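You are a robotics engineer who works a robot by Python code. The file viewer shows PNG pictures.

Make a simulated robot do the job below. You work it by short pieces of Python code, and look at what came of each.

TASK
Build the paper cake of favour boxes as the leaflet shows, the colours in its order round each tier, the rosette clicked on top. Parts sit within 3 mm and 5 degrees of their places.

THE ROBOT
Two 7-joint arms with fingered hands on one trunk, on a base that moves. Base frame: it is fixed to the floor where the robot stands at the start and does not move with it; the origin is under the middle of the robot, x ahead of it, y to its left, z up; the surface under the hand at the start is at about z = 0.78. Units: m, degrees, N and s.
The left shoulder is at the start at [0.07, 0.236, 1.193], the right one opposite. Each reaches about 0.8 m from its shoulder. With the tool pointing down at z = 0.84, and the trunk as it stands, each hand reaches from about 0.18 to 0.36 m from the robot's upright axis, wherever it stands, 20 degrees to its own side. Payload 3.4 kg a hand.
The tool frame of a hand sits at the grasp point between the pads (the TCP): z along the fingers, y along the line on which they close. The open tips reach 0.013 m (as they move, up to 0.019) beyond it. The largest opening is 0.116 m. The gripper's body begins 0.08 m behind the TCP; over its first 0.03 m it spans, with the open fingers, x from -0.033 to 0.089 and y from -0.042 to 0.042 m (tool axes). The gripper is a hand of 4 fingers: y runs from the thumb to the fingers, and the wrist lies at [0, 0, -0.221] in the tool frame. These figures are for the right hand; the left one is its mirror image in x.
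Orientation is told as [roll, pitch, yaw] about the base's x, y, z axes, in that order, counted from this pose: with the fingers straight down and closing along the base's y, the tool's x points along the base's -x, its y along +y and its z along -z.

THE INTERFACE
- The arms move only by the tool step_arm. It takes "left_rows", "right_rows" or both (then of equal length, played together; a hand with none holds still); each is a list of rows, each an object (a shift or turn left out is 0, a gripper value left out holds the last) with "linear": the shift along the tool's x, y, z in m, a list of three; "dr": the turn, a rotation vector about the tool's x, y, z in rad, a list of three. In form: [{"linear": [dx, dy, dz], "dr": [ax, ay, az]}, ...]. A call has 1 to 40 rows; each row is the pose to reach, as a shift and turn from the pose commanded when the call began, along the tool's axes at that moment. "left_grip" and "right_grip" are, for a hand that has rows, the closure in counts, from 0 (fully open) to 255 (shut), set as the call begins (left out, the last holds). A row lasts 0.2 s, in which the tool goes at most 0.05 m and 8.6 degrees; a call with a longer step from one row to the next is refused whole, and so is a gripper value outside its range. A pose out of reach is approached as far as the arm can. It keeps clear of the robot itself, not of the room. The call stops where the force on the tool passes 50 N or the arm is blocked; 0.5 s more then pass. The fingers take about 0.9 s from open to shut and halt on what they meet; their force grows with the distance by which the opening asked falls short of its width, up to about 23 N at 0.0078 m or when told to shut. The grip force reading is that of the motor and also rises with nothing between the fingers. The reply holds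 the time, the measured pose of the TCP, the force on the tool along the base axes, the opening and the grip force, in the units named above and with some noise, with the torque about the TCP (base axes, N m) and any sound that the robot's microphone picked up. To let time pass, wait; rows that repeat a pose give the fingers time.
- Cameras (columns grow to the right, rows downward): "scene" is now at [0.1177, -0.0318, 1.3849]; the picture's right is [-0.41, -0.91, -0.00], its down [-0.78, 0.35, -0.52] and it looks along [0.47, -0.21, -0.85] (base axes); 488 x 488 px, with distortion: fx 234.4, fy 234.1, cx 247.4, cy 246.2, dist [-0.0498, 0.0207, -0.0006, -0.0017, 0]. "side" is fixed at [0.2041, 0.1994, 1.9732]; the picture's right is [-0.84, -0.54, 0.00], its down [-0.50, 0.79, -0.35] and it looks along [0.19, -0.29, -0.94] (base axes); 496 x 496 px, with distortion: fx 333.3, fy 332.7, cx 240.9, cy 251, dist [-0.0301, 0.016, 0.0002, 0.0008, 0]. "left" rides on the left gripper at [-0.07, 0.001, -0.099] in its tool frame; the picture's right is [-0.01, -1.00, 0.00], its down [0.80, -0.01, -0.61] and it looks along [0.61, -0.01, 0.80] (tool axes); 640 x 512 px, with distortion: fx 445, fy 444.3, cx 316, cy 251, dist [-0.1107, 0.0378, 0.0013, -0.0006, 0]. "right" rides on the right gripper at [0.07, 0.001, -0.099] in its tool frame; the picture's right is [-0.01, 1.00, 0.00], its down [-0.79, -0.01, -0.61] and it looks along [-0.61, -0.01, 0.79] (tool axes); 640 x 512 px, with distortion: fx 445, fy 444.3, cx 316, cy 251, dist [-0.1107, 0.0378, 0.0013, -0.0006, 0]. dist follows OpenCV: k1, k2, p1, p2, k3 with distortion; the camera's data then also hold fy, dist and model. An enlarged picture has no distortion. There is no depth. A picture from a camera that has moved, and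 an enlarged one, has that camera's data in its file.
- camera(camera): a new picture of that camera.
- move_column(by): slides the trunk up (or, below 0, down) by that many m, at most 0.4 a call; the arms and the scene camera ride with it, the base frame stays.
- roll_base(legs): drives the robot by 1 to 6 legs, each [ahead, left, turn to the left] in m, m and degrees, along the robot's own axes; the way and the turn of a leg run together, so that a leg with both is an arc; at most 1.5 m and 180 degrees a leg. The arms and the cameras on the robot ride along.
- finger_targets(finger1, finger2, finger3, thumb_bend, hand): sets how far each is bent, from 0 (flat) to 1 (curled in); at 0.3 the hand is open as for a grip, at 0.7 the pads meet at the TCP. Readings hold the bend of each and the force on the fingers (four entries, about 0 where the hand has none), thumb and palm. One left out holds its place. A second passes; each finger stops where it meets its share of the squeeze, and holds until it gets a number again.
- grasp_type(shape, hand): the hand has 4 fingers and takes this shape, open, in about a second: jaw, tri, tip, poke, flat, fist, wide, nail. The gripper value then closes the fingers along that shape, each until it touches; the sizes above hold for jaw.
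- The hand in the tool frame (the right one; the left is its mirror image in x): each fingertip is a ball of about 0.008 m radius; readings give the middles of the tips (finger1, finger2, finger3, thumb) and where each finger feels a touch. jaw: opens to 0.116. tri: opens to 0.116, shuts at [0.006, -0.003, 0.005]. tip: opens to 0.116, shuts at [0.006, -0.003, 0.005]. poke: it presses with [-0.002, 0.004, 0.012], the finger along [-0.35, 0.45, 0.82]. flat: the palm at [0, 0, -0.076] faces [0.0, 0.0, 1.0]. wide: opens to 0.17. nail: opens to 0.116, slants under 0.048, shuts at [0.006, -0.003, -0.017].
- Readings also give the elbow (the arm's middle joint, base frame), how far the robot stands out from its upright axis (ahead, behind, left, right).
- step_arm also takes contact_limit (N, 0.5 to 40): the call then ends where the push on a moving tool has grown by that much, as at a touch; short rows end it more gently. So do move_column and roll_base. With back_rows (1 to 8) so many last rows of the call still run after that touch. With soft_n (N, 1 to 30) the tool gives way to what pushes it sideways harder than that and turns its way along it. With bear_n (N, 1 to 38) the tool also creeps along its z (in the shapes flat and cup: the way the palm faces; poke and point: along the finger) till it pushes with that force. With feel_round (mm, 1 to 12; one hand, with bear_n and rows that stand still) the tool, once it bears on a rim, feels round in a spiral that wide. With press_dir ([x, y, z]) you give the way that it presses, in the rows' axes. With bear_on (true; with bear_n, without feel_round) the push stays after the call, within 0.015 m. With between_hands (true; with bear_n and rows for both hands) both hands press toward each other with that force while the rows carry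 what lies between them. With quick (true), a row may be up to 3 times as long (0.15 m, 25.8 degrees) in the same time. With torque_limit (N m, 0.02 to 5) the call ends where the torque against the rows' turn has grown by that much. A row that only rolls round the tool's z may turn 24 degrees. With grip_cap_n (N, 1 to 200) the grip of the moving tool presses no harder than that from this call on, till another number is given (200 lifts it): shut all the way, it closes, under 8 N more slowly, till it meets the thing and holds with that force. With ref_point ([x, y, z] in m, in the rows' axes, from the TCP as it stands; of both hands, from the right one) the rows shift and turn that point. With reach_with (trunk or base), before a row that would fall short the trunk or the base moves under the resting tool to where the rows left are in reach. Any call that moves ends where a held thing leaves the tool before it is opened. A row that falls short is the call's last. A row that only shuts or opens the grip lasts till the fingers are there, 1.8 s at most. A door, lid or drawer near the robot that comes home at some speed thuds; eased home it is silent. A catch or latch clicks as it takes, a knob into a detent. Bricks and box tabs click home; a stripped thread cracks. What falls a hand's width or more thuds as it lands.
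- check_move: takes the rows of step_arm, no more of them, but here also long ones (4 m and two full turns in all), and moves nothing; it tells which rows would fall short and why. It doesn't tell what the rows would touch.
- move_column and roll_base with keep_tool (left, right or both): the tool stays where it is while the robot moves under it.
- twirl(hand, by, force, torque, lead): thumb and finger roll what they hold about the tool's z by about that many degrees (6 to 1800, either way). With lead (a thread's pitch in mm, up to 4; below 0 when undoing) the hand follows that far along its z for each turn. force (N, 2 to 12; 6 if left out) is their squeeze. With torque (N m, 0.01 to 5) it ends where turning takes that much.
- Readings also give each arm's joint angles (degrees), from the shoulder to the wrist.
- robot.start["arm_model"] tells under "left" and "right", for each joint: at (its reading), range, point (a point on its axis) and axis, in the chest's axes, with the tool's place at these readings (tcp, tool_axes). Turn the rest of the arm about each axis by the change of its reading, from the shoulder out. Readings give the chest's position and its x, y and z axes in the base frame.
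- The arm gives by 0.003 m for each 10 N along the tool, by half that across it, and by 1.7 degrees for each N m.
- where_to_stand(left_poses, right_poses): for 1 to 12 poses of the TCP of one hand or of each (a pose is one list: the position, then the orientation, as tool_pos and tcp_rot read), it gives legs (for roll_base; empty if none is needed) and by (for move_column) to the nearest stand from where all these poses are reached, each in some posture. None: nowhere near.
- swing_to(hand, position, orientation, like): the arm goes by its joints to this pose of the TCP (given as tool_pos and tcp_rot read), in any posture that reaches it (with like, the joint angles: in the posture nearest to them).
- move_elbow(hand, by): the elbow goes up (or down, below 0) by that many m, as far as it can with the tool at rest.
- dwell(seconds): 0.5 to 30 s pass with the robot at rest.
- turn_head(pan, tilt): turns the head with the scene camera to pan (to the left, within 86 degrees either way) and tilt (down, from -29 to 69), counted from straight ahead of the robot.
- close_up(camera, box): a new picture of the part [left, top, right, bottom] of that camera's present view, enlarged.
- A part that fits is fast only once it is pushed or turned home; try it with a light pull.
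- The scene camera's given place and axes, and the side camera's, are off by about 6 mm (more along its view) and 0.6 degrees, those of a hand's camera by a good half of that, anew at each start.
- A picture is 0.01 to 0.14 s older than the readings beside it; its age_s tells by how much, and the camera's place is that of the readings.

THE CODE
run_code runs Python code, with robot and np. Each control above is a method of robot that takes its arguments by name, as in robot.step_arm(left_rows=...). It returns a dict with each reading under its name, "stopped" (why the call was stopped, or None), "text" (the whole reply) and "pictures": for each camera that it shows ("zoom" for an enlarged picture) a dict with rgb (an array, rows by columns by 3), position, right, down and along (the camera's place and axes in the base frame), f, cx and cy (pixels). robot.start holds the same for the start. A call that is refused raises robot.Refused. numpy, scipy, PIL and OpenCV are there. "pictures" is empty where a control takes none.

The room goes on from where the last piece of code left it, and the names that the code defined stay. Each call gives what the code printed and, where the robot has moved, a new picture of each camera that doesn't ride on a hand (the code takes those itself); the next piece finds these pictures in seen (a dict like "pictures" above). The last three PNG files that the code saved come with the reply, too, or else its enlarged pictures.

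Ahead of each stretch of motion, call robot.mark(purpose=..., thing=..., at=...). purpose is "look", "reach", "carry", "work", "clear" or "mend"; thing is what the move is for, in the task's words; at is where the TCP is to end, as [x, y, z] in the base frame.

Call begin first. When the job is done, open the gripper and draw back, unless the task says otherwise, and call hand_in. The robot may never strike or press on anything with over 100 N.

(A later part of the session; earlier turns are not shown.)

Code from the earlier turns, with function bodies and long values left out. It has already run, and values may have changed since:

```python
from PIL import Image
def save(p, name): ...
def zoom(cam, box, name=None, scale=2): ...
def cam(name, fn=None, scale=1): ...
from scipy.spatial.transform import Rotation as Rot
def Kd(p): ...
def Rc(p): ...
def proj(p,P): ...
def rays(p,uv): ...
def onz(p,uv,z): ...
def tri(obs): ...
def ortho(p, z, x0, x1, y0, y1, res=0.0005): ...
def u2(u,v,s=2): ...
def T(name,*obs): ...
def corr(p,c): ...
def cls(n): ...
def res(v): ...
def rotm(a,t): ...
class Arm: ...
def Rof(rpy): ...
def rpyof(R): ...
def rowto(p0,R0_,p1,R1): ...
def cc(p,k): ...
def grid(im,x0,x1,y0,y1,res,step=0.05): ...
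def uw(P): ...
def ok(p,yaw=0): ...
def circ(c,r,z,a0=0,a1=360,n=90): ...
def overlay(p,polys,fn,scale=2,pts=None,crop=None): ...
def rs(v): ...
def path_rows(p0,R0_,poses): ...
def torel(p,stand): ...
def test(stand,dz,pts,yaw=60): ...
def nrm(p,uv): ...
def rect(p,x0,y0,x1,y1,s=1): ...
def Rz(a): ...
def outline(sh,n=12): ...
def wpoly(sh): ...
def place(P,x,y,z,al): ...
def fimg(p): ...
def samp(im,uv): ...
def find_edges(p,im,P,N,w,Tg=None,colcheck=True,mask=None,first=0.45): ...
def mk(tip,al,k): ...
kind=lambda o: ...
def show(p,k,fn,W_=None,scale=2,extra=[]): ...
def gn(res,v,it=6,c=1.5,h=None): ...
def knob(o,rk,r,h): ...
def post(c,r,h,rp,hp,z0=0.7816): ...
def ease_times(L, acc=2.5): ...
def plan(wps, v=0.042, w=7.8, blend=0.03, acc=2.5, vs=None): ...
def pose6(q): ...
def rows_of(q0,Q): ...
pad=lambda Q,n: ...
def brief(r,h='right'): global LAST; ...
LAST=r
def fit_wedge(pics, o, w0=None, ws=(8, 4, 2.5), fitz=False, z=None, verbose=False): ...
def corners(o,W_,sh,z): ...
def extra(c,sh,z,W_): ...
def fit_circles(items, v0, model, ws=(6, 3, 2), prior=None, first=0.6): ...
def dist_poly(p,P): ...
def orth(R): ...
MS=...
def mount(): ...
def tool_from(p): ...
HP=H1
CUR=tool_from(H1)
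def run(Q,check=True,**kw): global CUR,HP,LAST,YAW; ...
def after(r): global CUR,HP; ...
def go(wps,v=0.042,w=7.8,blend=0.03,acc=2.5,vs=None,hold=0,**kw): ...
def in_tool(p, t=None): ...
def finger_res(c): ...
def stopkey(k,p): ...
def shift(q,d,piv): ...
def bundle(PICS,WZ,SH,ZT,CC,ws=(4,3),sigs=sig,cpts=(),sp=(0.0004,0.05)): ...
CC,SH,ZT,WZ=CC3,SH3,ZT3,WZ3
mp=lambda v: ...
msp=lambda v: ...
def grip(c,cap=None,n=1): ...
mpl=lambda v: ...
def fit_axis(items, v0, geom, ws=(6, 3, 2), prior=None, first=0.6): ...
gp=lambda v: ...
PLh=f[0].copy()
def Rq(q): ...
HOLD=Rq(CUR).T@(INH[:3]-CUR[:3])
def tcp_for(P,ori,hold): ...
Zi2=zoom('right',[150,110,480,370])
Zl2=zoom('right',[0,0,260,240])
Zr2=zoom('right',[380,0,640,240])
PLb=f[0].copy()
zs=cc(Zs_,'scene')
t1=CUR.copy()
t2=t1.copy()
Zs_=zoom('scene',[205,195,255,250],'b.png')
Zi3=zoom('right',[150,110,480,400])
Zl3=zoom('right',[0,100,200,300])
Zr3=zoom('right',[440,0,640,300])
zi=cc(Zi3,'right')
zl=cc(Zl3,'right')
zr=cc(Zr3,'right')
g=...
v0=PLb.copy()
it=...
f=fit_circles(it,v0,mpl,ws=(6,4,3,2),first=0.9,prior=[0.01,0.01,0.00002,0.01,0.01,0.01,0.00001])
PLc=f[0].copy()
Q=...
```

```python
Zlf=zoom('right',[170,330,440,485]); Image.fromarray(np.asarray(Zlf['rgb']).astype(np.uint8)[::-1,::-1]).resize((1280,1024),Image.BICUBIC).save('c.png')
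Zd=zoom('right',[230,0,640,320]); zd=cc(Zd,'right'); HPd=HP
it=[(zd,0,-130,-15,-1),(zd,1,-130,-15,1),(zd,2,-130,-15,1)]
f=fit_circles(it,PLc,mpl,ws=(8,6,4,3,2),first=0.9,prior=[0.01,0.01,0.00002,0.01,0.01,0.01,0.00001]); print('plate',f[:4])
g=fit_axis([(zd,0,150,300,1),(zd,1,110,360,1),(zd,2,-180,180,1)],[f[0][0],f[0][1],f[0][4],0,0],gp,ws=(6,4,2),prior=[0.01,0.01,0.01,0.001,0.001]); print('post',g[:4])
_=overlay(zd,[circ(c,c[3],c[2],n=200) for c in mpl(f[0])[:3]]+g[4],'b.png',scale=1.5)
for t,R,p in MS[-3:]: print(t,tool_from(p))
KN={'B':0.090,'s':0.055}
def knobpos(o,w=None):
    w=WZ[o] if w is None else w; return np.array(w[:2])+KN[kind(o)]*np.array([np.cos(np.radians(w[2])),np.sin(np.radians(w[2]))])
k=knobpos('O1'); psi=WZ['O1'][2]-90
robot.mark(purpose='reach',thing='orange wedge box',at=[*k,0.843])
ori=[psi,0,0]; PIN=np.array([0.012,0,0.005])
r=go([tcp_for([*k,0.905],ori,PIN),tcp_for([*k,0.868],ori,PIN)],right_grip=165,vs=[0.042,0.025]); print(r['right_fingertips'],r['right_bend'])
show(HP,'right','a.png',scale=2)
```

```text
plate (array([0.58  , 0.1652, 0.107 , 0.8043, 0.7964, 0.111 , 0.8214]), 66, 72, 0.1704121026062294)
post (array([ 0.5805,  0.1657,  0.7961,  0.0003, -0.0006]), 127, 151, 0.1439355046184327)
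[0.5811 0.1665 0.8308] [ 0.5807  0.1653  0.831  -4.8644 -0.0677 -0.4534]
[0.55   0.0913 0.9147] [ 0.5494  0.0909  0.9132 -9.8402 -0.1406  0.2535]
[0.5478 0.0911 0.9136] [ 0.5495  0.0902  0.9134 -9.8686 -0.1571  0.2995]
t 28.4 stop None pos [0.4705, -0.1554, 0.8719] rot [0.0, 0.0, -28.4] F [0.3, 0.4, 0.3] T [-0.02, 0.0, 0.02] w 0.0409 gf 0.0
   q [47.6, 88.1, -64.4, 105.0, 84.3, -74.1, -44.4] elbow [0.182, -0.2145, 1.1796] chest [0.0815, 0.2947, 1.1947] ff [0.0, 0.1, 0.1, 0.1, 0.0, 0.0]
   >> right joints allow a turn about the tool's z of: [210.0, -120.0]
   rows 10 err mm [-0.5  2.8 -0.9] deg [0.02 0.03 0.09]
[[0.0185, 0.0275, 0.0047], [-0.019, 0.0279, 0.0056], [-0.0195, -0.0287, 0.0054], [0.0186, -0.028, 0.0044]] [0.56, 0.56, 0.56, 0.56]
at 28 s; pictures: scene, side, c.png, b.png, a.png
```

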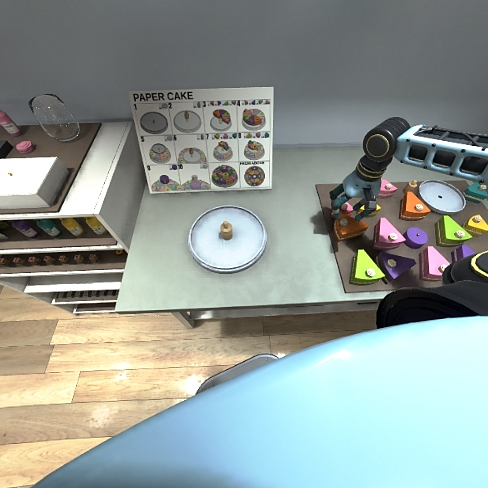

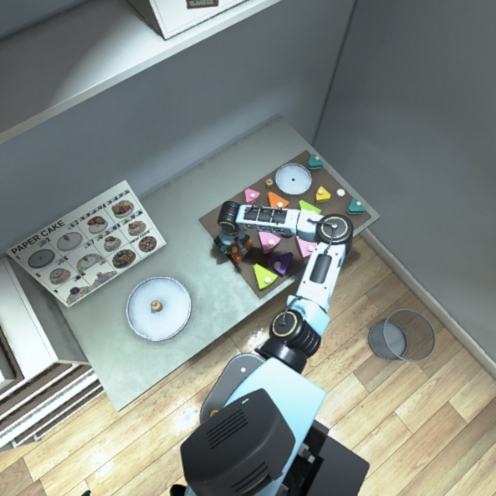

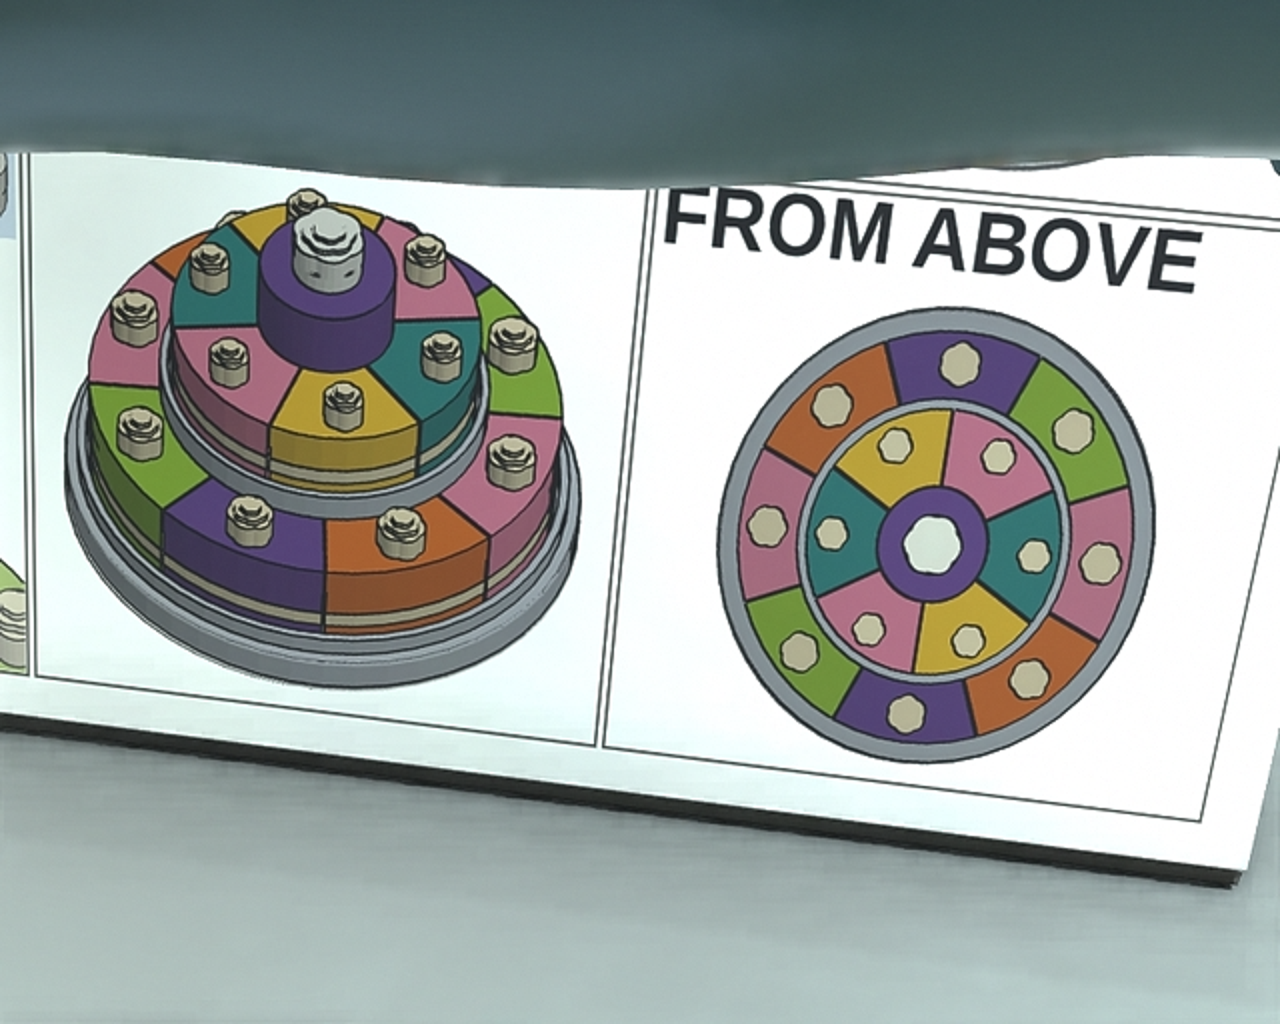

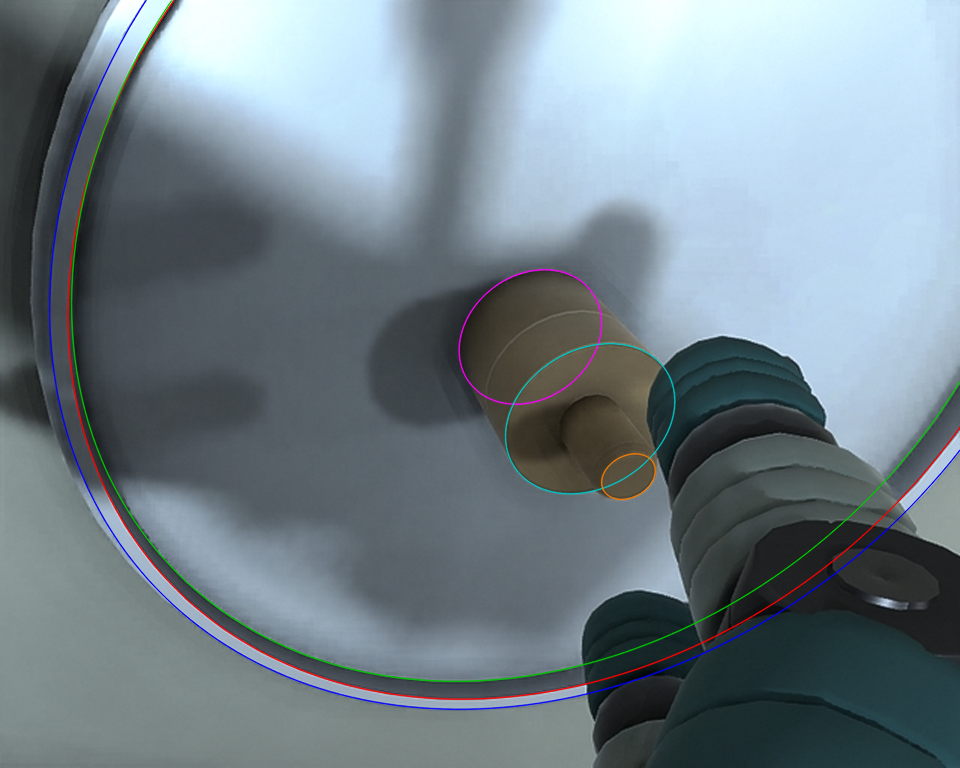

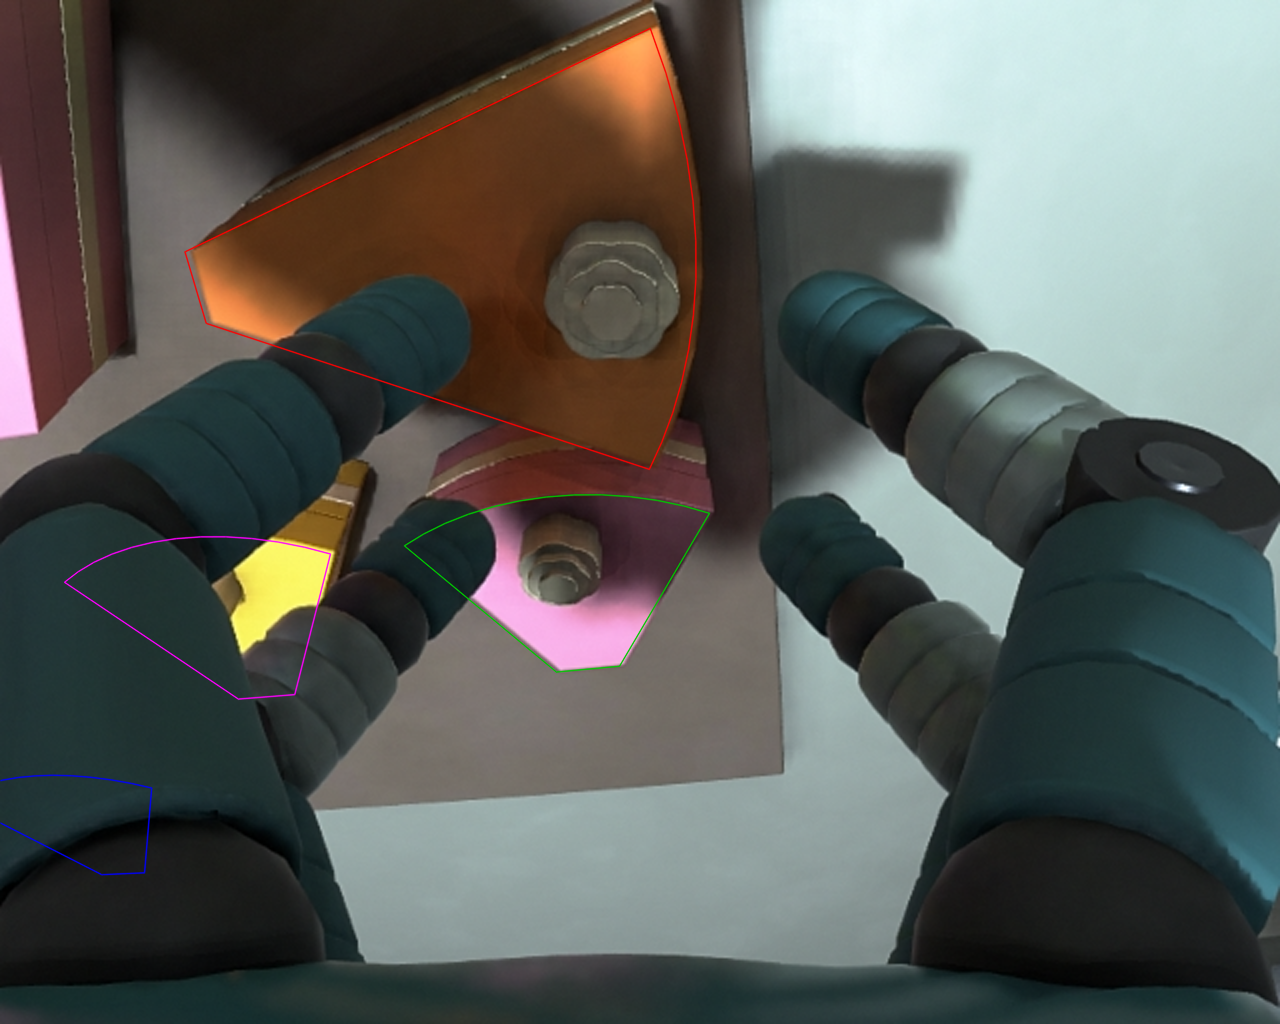

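```python
def zoom_on(P,m=14,fn=None):
    uv=proj(cc(HP,'right'),P); lo=np.clip(uv.min(0)-m,0,[639,511]); hi=np.clip(uv.max(0)+m,1,[640,512])
    return cc(zoom('right',[int(lo[0]),int(lo[1]),int(np.ceil(hi[0])),int(np.ceil(hi[1]))]),'right')
def wP(o,v): return place(wpoly(SH[kind(o)]),v[0],v[1],v[3],v[2])
def meas_wedge(o,w=None,z=None,ws=(14,8,4,2.5),fitz=True,fn='a.png'):
    w=WZ[o] if w is None else w; z=ZT[kind(o)] if z is None else z
    q=zoom_on(wP(o,[*w[:3],z]),m=22); f=fit_wedge([q],o,w0=w[:3],z=z,ws=ws,fitz=fitz)
    print(o,'fit',f[0],'in',f[1],'of',f[2],'med',round(f[3],2),'d mm',np.round((f[0][[0,1,3]]-[w[0],w[1],z])*1000,1),'d deg',round(f[0][2]-w[2],2))
    k=knobpos(o,f[0]); rk=0.0105 if kind(o)=='B' else 0.0085
    overlay(q,[wP(o,f[0]),circ(k,rk,f[0][3]),circ(k,rk,f[0][3]+0.011)],fn,scale=1.5); return f[0],q
m,q=meas_wedge('O1'); print(CUR, knobpos('O1',m))
```

```text
O1 fit [ 0.4186 -0.2296 61.7124  0.8297] in 31 of 40 med 0.21 d mm [ 0.6  1.  -0.4] d deg 0.08
[  0.4707  -0.1542   0.8721 -28.3447   0.0304   0.0907] [ 0.4612 -0.1503]
at 28 s; pictures: a.png
```

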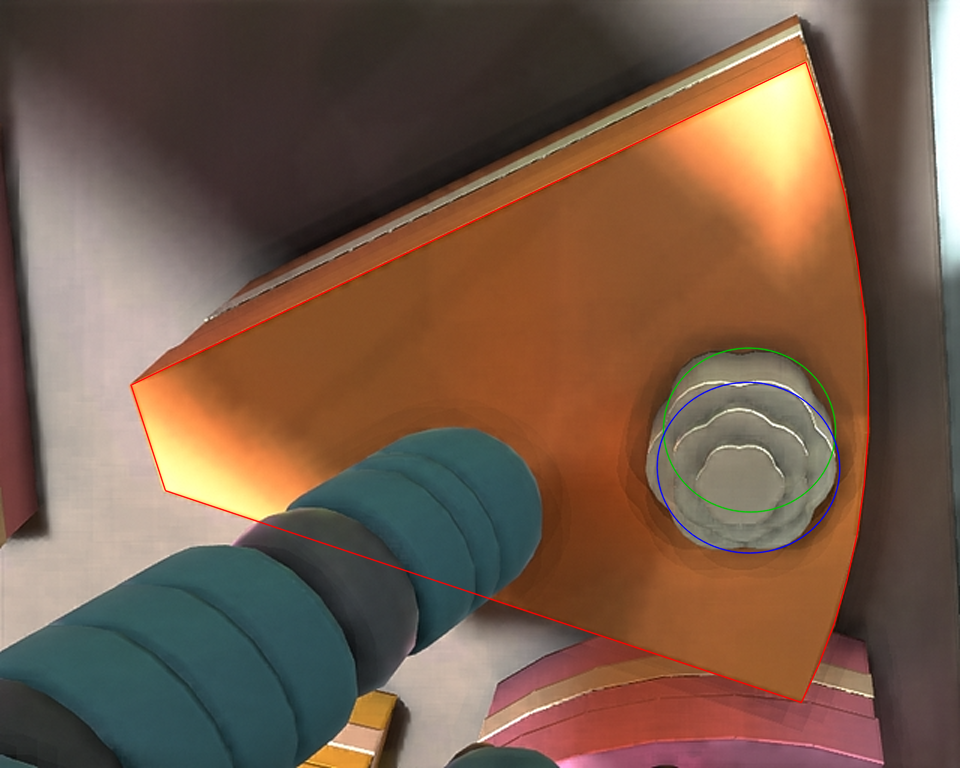

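```python
KN={'B':0.0893,'s':0.055}; PIN=np.array([0.0186,-0.0002,0.005])
k=knobpos('O1',m); ori=[m[2]-90,0,0]
tg=tcp_for([*k,m[3]+0.009],ori,PIN); t1=tg.copy(); t1[2]+=0.014
r=go([t1,tg],v=0.012,blend=0.01,acc=1.5)
m1,q=meas_wedge('O1',m,m[3],ws=(8,4,2.5))
print('knob in tool',Rq(CUR).T@(np.r_[knobpos('O1',m1),m1[3]]-CUR[:3])*1000)
```

```text
t 29.7 stop None pos [0.4781, -0.1601, 0.844] rot [0.1, -0.3, -28.4] F [-0.3, 0.5, -0.2] T [-0.02, 0.01, -0.04] w 0.0409 gf 0.1
   q [45.7, 85.0, -65.6, 100.7, 82.4, -70.9, -45.5] elbow [0.1933, -0.2121, 1.1663] chest [0.0816, 0.2947, 1.1947] ff [0.0, 0.0, 0.0, 0.0, 0.0, 0.0]
   >> right joints allow a turn about the tool's z of: [210.0, -120.0]
   rows 5 err mm [ 1.  -0.9  1.9] deg [-0.12  0.01 -0.28]
O1 fit [ 0.4187 -0.2304 61.6271  0.8303] in 33 of 39 med 0.19 d mm [ 0.1 -0.8  0.6] d deg -0.09
knob in tool [19.3287 -0.5828 15.1964]
at 30 s; pictures: scene, side, a.png
```

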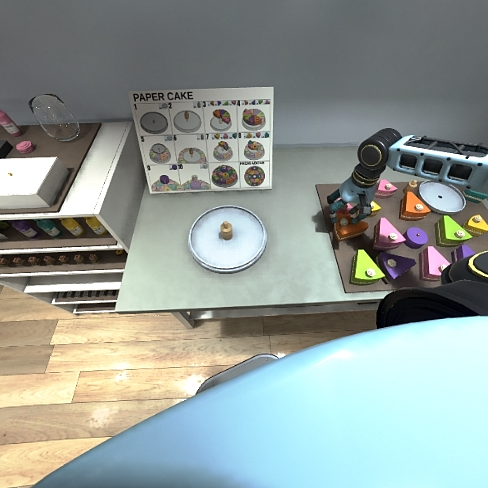

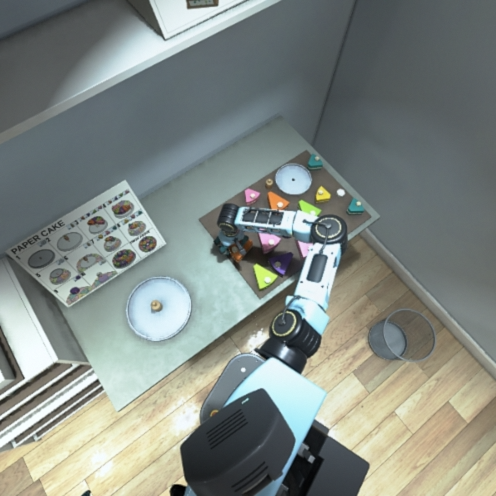

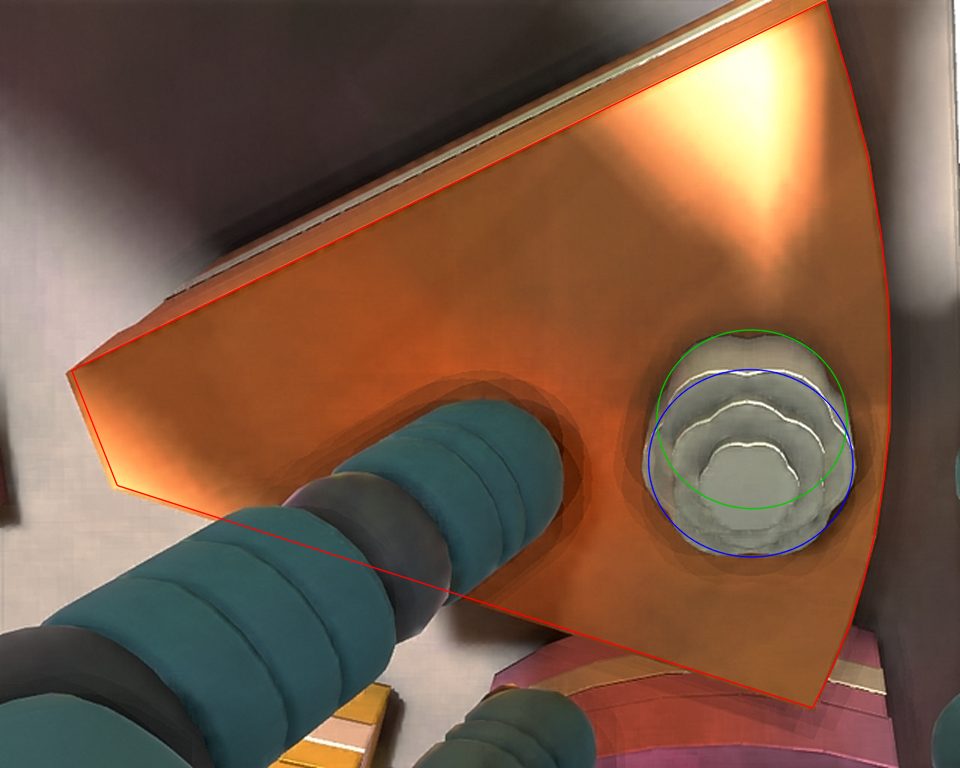

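```python
qt=corr(in_tool(HP),CC['right'])
def onx(q,uv,x): D=rays(q,uv); return q['position']+D*((x-q['position'][0])/D[:,0])[:,None]
print('joint disc',onx(qt,[(589.5,232.5)],0.030),'mid',onx(qt,[(462,194),(166,197)],0.0186))
t1=CUR.copy(); t1[2]-=0.0016
r=run(np.array([t1]*4),check=False,right_grip=255,grip_cap_n=7); print(r['right_fingertips'],r['right_bend'])
save(HP,'a.png'); Zg=zoom('right',[0,0,480,330],'b.png')
```

```text
joint disc [[ 0.03    0.0472 -0.0438]] mid [[ 0.0186  0.0361 -0.0112]
 [ 0.0186 -0.0343 -0.0115]]
t 31.0 stop None pos [0.4776, -0.1596, 0.8441] rot [0.0, -0.3, -28.4] F [0.1, -0.2, 2.4] T [-0.02, 0.07, 0.0] w 0.0152 gf 0.1
   q [45.6, 84.8, -65.7, 100.6, 82.2, -70.9, -45.4] elbow [0.1951, -0.2127, 1.1676] chest [0.0814, 0.2949, 1.1947] ff [0.2, 0.1, 0.0, 0.0, 3.5, 0.0]
   >> right joints allow a turn about the tool's z of: [210.0, -120.0]
   rows 4 err mm [-1.   0.3  0. ] deg [0.07 0.04 0.07]
[[0.0189, 0.0173, 0.0039], [-0.0188, 0.0108, 0.0048], [-0.0189, -0.0119, 0.0046], [0.0175, -0.0182, 0.0048]] [0.63, 0.68, 0.68, 0.64]
at 31 s; pictures: scene, side, a.png, b.png
```

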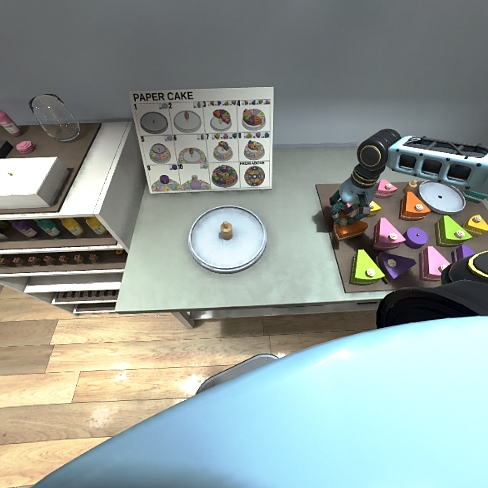

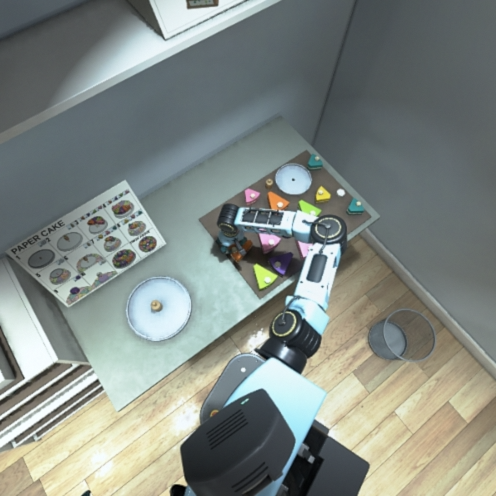

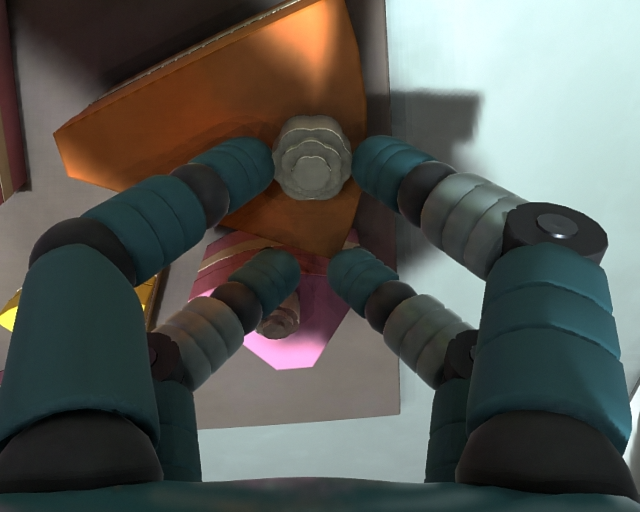

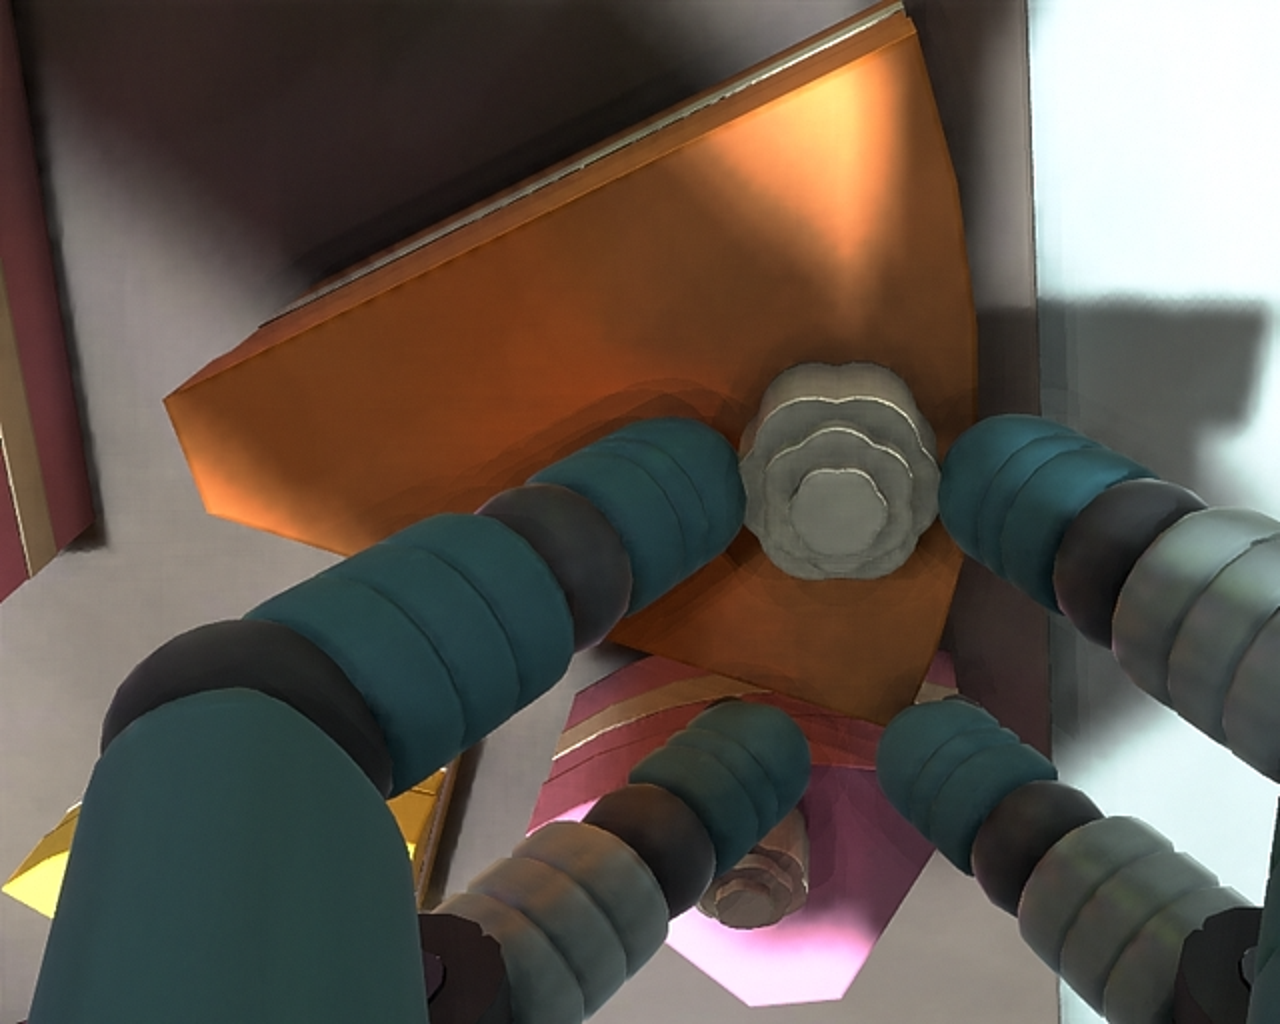

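```python
r=grip(255,8); print(r['right_bend'])
save(HP,'a.png'); Zg=zoom('right',[0,0,480,330],'b.png')
```

```text
t 31.9 stop None pos [0.4775, -0.1598, 0.8436] rot [0.1, -0.3, -28.4] F [0.1, 0.4, 0.9] T [0.06, 0.03, -0.03] w 0.0119 gf 7.8
   q [45.5, 84.9, -65.7, 100.6, 82.2, -70.7, -45.5] elbow [0.1941, -0.2127, 1.1696] chest [0.0815, 0.2947, 1.1946] ff [6.6, 0.0, 0.0, 0.0, 6.9, 0.0]
   >> right joints allow a turn about the tool's z of: [210.0, -120.0]
   tips [[0.0189, 0.017, 0.004], [-0.0187, 0.0058, 0.0037], [-0.0182, -0.0059, 0.0051], [0.0183, -0.016, 0.0039]]
[0.64, 0.71, 0.71, 0.64]
at 32 s; pictures: scene, side, a.png, b.png
```

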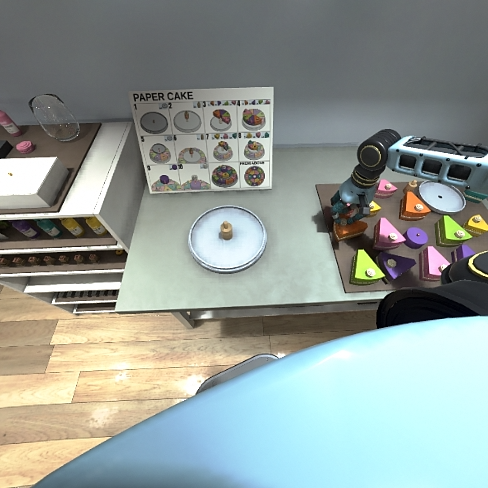

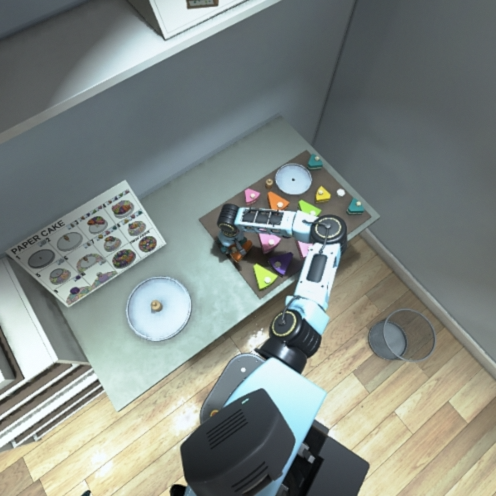

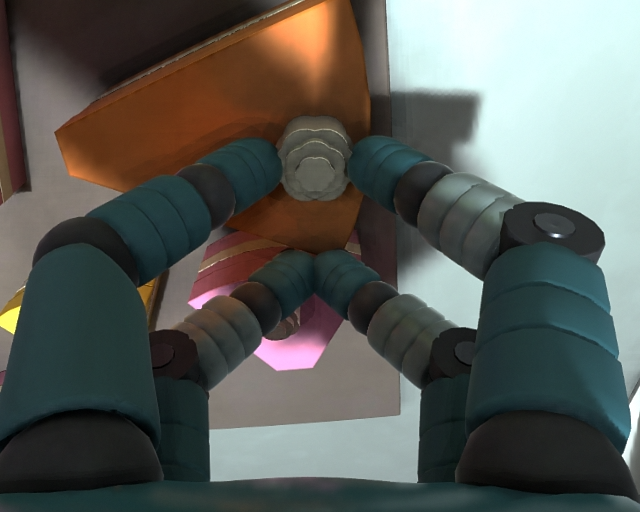

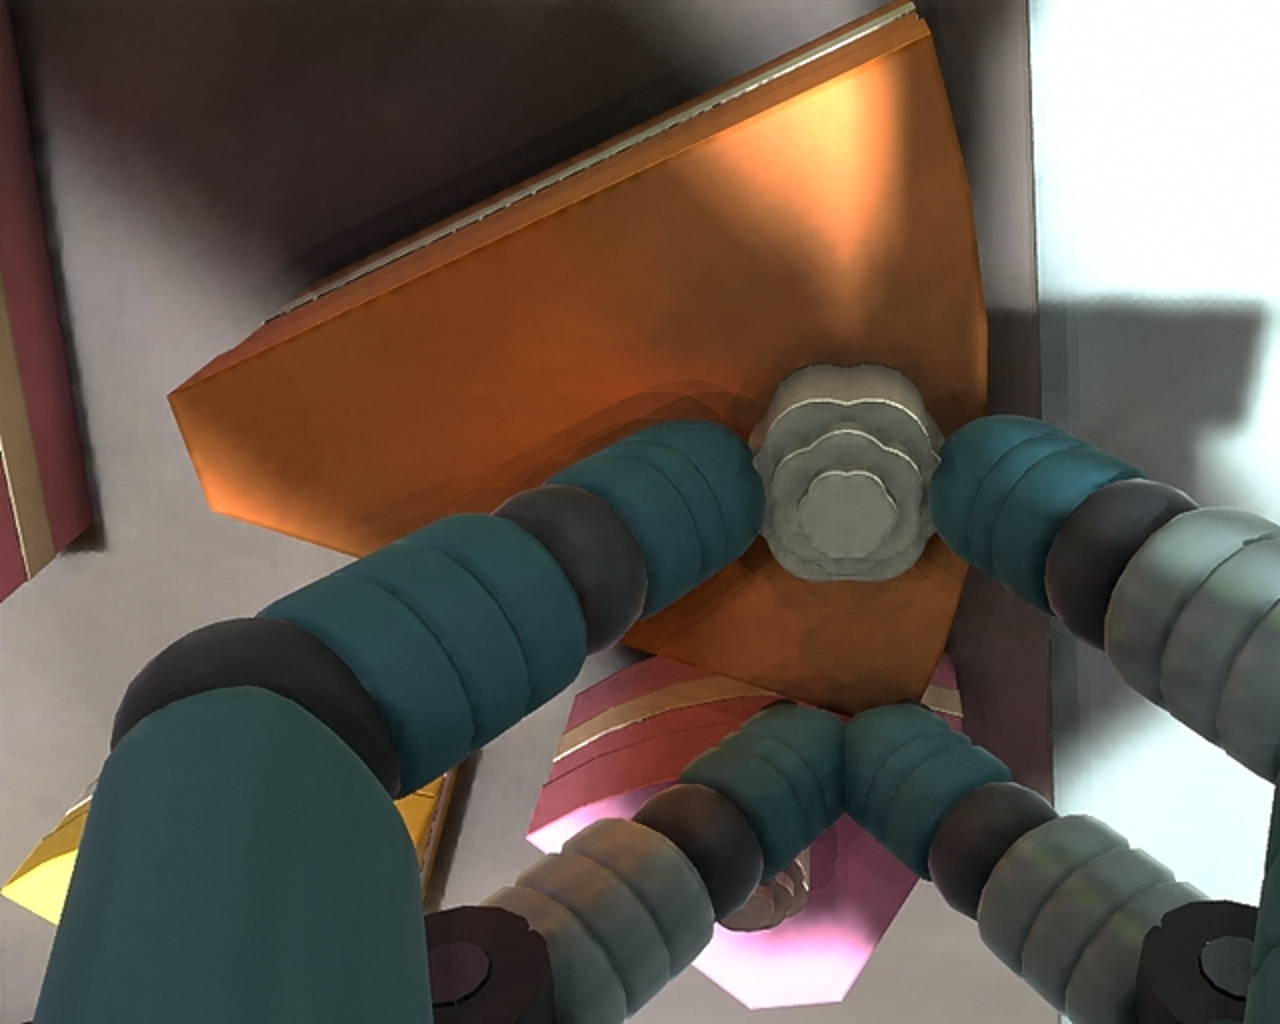

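```python
def finger_caps(tips):
    C=[]
    for x,y,z in tips:
        s=np.sign(y); x=np.sign(x)*0.0187; a=abs(y)
        tip=np.array([x,y,0.0045]); kn=np.array([x,s*(0.0472+(a-0.028)*0.45),-0.0438]); md=np.array([x,s*(0.0352+(a-0.028)*0.8),-0.0113]); base=np.array([x,s*0.028,-0.08])
        C+=[(tip,md,0.0088),(md,kn,0.0112),(kn,base,0.0135)]
    return C
def visible(q,P,m=0.0012):
    # False where a finger of the right hand hides the point from the hand camera
    R=Rq(CUR); o=R.T@(q['position']-CUR[:3]); D=(P-CUR[:3])@R-o; L=np.linalg.norm(D,axis=1); D=D/L[:,None]; v=np.ones(len(P),bool)
    for a,b,r in finger_caps(LAST['right_fingertips']):
        for t in np.linspace(0,1,8):
            c=a+(b-a)*t-o; s=np.clip(D@c,0,L); v&=np.linalg.norm(D*s[:,None]-c,axis=1)>r+m
    return v
def occl(q,P,c,r,z0,z1):
    # True where an upright cylinder hides the point
    o=q['position']; D=P-o; L=np.linalg.norm(D,axis=1); D=D/L[:,None]; h=np.zeros(len(P),bool)
    for z in np.linspace(z0,z1,6):
        s=(z-o[2])/D[:,2]; h|=(s<L)&(np.linalg.norm(o[:2]+D[:,:2]*s[:,None]-c[:2],axis=1)<r)
    return h
def outline2(k,n=22):
    a,b,c,d,e=SH[k]; P,N=outline(SH[k],n); P=P[:2*n]; N=N[:2*n]
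    t=np.linspace(0.15,0.85,7); P=np.vstack([P,np.c_[a+0*t,b-2*b*t,0*t]]); N=np.vstack([N,np.tile([-1.,0,0],(7,1))])
    Pa,Na=outline(SH[k],n); return np.vstack([P,Pa[-n:]]),np.vstack([N,Na[-n:]])
def R6(v): return Rz(v[3])@Rot.from_euler('xy',[v[4],v[5]],degrees=True).as_matrix()
def w6(P,v): return P@R6(v).T+v[:3]
def fit6(pics,k,v0,prior,ws=(12,7,4,2.5),hand=True,hide=None):
    v=np.array(v0,float); v0=v.copy(); P,N=outline2(k); prior=np.array(prior,float)
    for w in ws:
        M=[]
        for q in pics:
            Pw=w6(P,v); mk_=visible(q,Pw) if hand else np.ones(len(P),bool)
            mk_&=~occl(q,Pw,w6(np.array([[KN[k],0,0]]),v)[0],0.0125 if k=='B' else 0.0105,v[2],v[2]+0.014)
            if hide is not None: mk_&=~hide(q,Pw)
            e,n,okk=find_edges(q,fimg(q),Pw,N@R6(v).T,w,colcheck=False,mask=mk_,first=0.33)
            if okk.sum()>=4: M.append((q,e[okk],n[okk],okk))
        def res(u):
            r=np.concatenate([((proj(q,w6(P[okk],u))-e)*n).sum(1)/0.7 for q,e,n,okk in M]); return np.r_[r,(u-v0)/prior],len(r)
        v,r,cov=gn(res,v,c=max(1,w/2))
    return v,int((np.abs(r[:-6])<2).sum()),len(r)-6,float(np.median(np.abs(r[:-6]))*0.7),M,np.sqrt(np.diag(cov))
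def held(k,v0,fn='a.png',prior=(0.004,0.004,0.004,4,3,3),ws=(14,8,4,2.5),extra=[]):
    q=zoom_on(w6(wpoly(SH[k]),v0),m=20); f=fit6([q],k,v0,prior,ws); v=f[0]
    print('held',v,'in',f[1],'of',f[2],'med',round(f[3],2),'sd',np.round(f[5]*[1000,1000,1000,1,1,1],2))
    overlay(q,[w6(wpoly(SH[k]),v)]+extra,fn,scale=1.5,pts=f[4][0][1]); return v
def rel(v): R=Rq(CUR); return R.T@(v[:3]-CUR[:3]),R.T@R6(v)
def unrel(h,q=None):
    q=CUR if q is None else q; R=Rq(q); Rw=R@h[1]; e=Rot.from_matrix(Rw).as_euler('xyz',degrees=True); return np.r_[q[:3]+R@h[0],e[2],e[0],e[1]]
def tool_for(v,h,yaw0):
    R=R6(v)@h[1].T; e=rpyof(R); return np.r_[v[:3]-R@h[0],e[2]+360*np.round((yaw0-e[2])/360),e[0],e[1]]
v=held('B',[m1[0],m1[1],m1[3],m1[2],0,0]); GH=rel(v)
print('knob in tool',(GH[0]+GH[1]@[KN['B'],0,0])*1000)
```

```text
held [ 0.4181 -0.2286  0.831  61.2981  0.8     0.4317] in 47 of 49 med 0.23 sd [0.05 0.06 0.18 0.08 0.52 0.38]
knob in tool [19.2085  1.238  13.0541]
at 32 s; pictures: a.png
```

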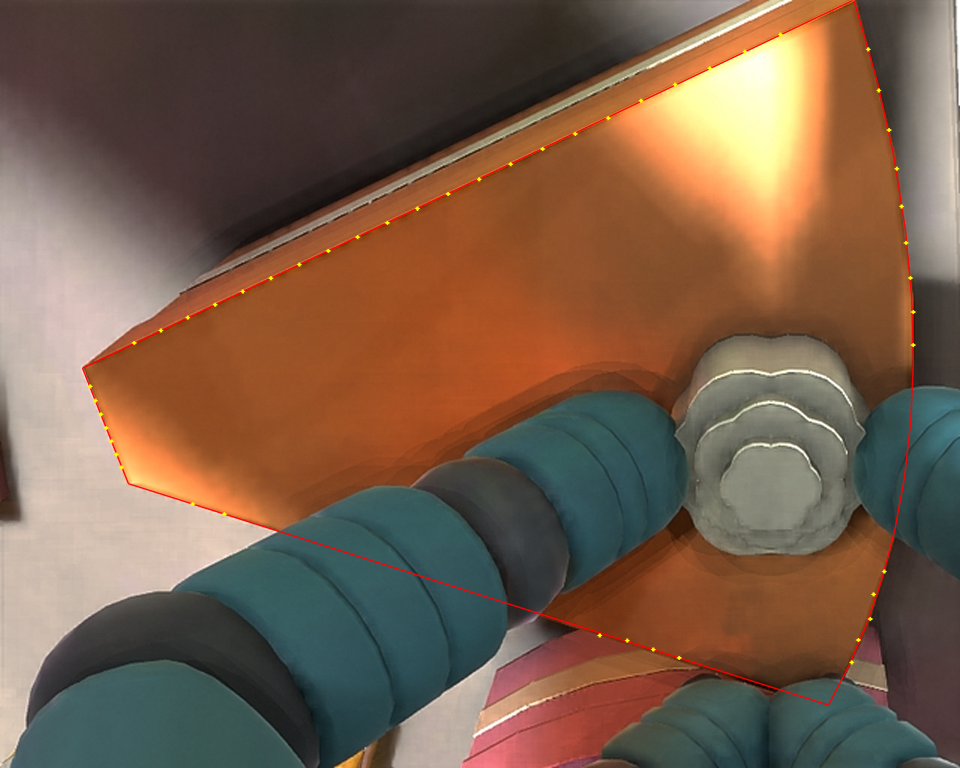

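```python
PC=np.array([0.5801,0.1653]); ZF=0.7965; HB=0.0416; HS=0.0356
def slot(al,s,ztop,t=0,c=None):
    c=PC if c is None else c; a=np.radians(al); return np.r_[c+s*np.array([np.cos(a),np.sin(a)])+t*np.array([-np.sin(a),np.cos(a)]),ztop,al,0,0]
def flat(v): v=v.copy(); v[4:]=0; return v
def level_rel(v):
    # the wedge stood flat when gripped: keep the knob's place, drop the fitted tilt
    kn=w6(np.array([[0.07,0,0]]),v)[0]; u=flat(v); u[:3]+=kn-w6(np.array([[0.07,0,0]]),u)[0]; return rel(u)
GH=level_rel(v)
AL=23.8; hov=tool_for(slot(AL,0.009,ZF+0.016+HB),GH,-66); print(hov)
up=hov.copy(); up[2]=CUR[2]+0.082; l1=CUR.copy(); l1[2]+=0.075
robot.mark(purpose='carry',thing='orange wedge box',at=tool_for(slot(AL,0.0012,ZF+HB),GH,-66)[:3].tolist())
r=go([l1,up,hov],vs=[0.025,0.042,0.025],blend=0.03)
v=held('B',unrel(GH),'b.png'); G2_=rel(v); print('knob in tool',(G2_[0]+G2_[1]@[KN['B'],0,0])*1000, 'turned',np.degrees(Rot.from_matrix(GH[1].T@G2_[1]).as_rotvec()))
PLm=np.array([*PC,0.107,ZF+0.008,ZF,0.111,0.8195])
_=overlay(cc(HP,'right'),[circ(c,c[3],c[2],n=200) for c in mpl(PLm)[:3]]+post(PC,0.0164,0.0433,0.0047,0.022,ZF),'a.png',scale=2)
```

```text
[  0.6767   0.187    0.8671 -65.8379   0.1122  -0.242 ]
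t 36.5 stop None pos [0.679, 0.1857, 0.8676] rot [0.1, -0.3, -65.8] F [-0.4, -0.2, 0.0] T [-0.03, -0.01, -0.01] w 0.0114 gf 7.6
   q [70.3, 10.3, -70.3, 47.8, 64.8, -88.2, 10.2] elbow [0.412, 0.0378, 1.1106] chest [0.0822, 0.2964, 1.1934] ff [6.8, 0.1, 0.0, 0.0, 6.7, 0.0]
   >> right joints allow a turn about the tool's z of: [170.0, -180.0]
   rows 17 err mm [ 0.6 -1.4  0. ] deg [ 0.09 -0.11 -0.01]
held [ 0.5877  0.1697  0.8538 22.1426  0.3469 -0.1055] in 48 of 49 med 0.19 sd [0.04 0.07 0.17 0.08 0.5  0.35]
knob in tool [19.137   0.9874 13.025 ] turned [ 0.3545 -0.2217 -1.7425]
at 37 s; pictures: scene, side, b.png, a.png
```

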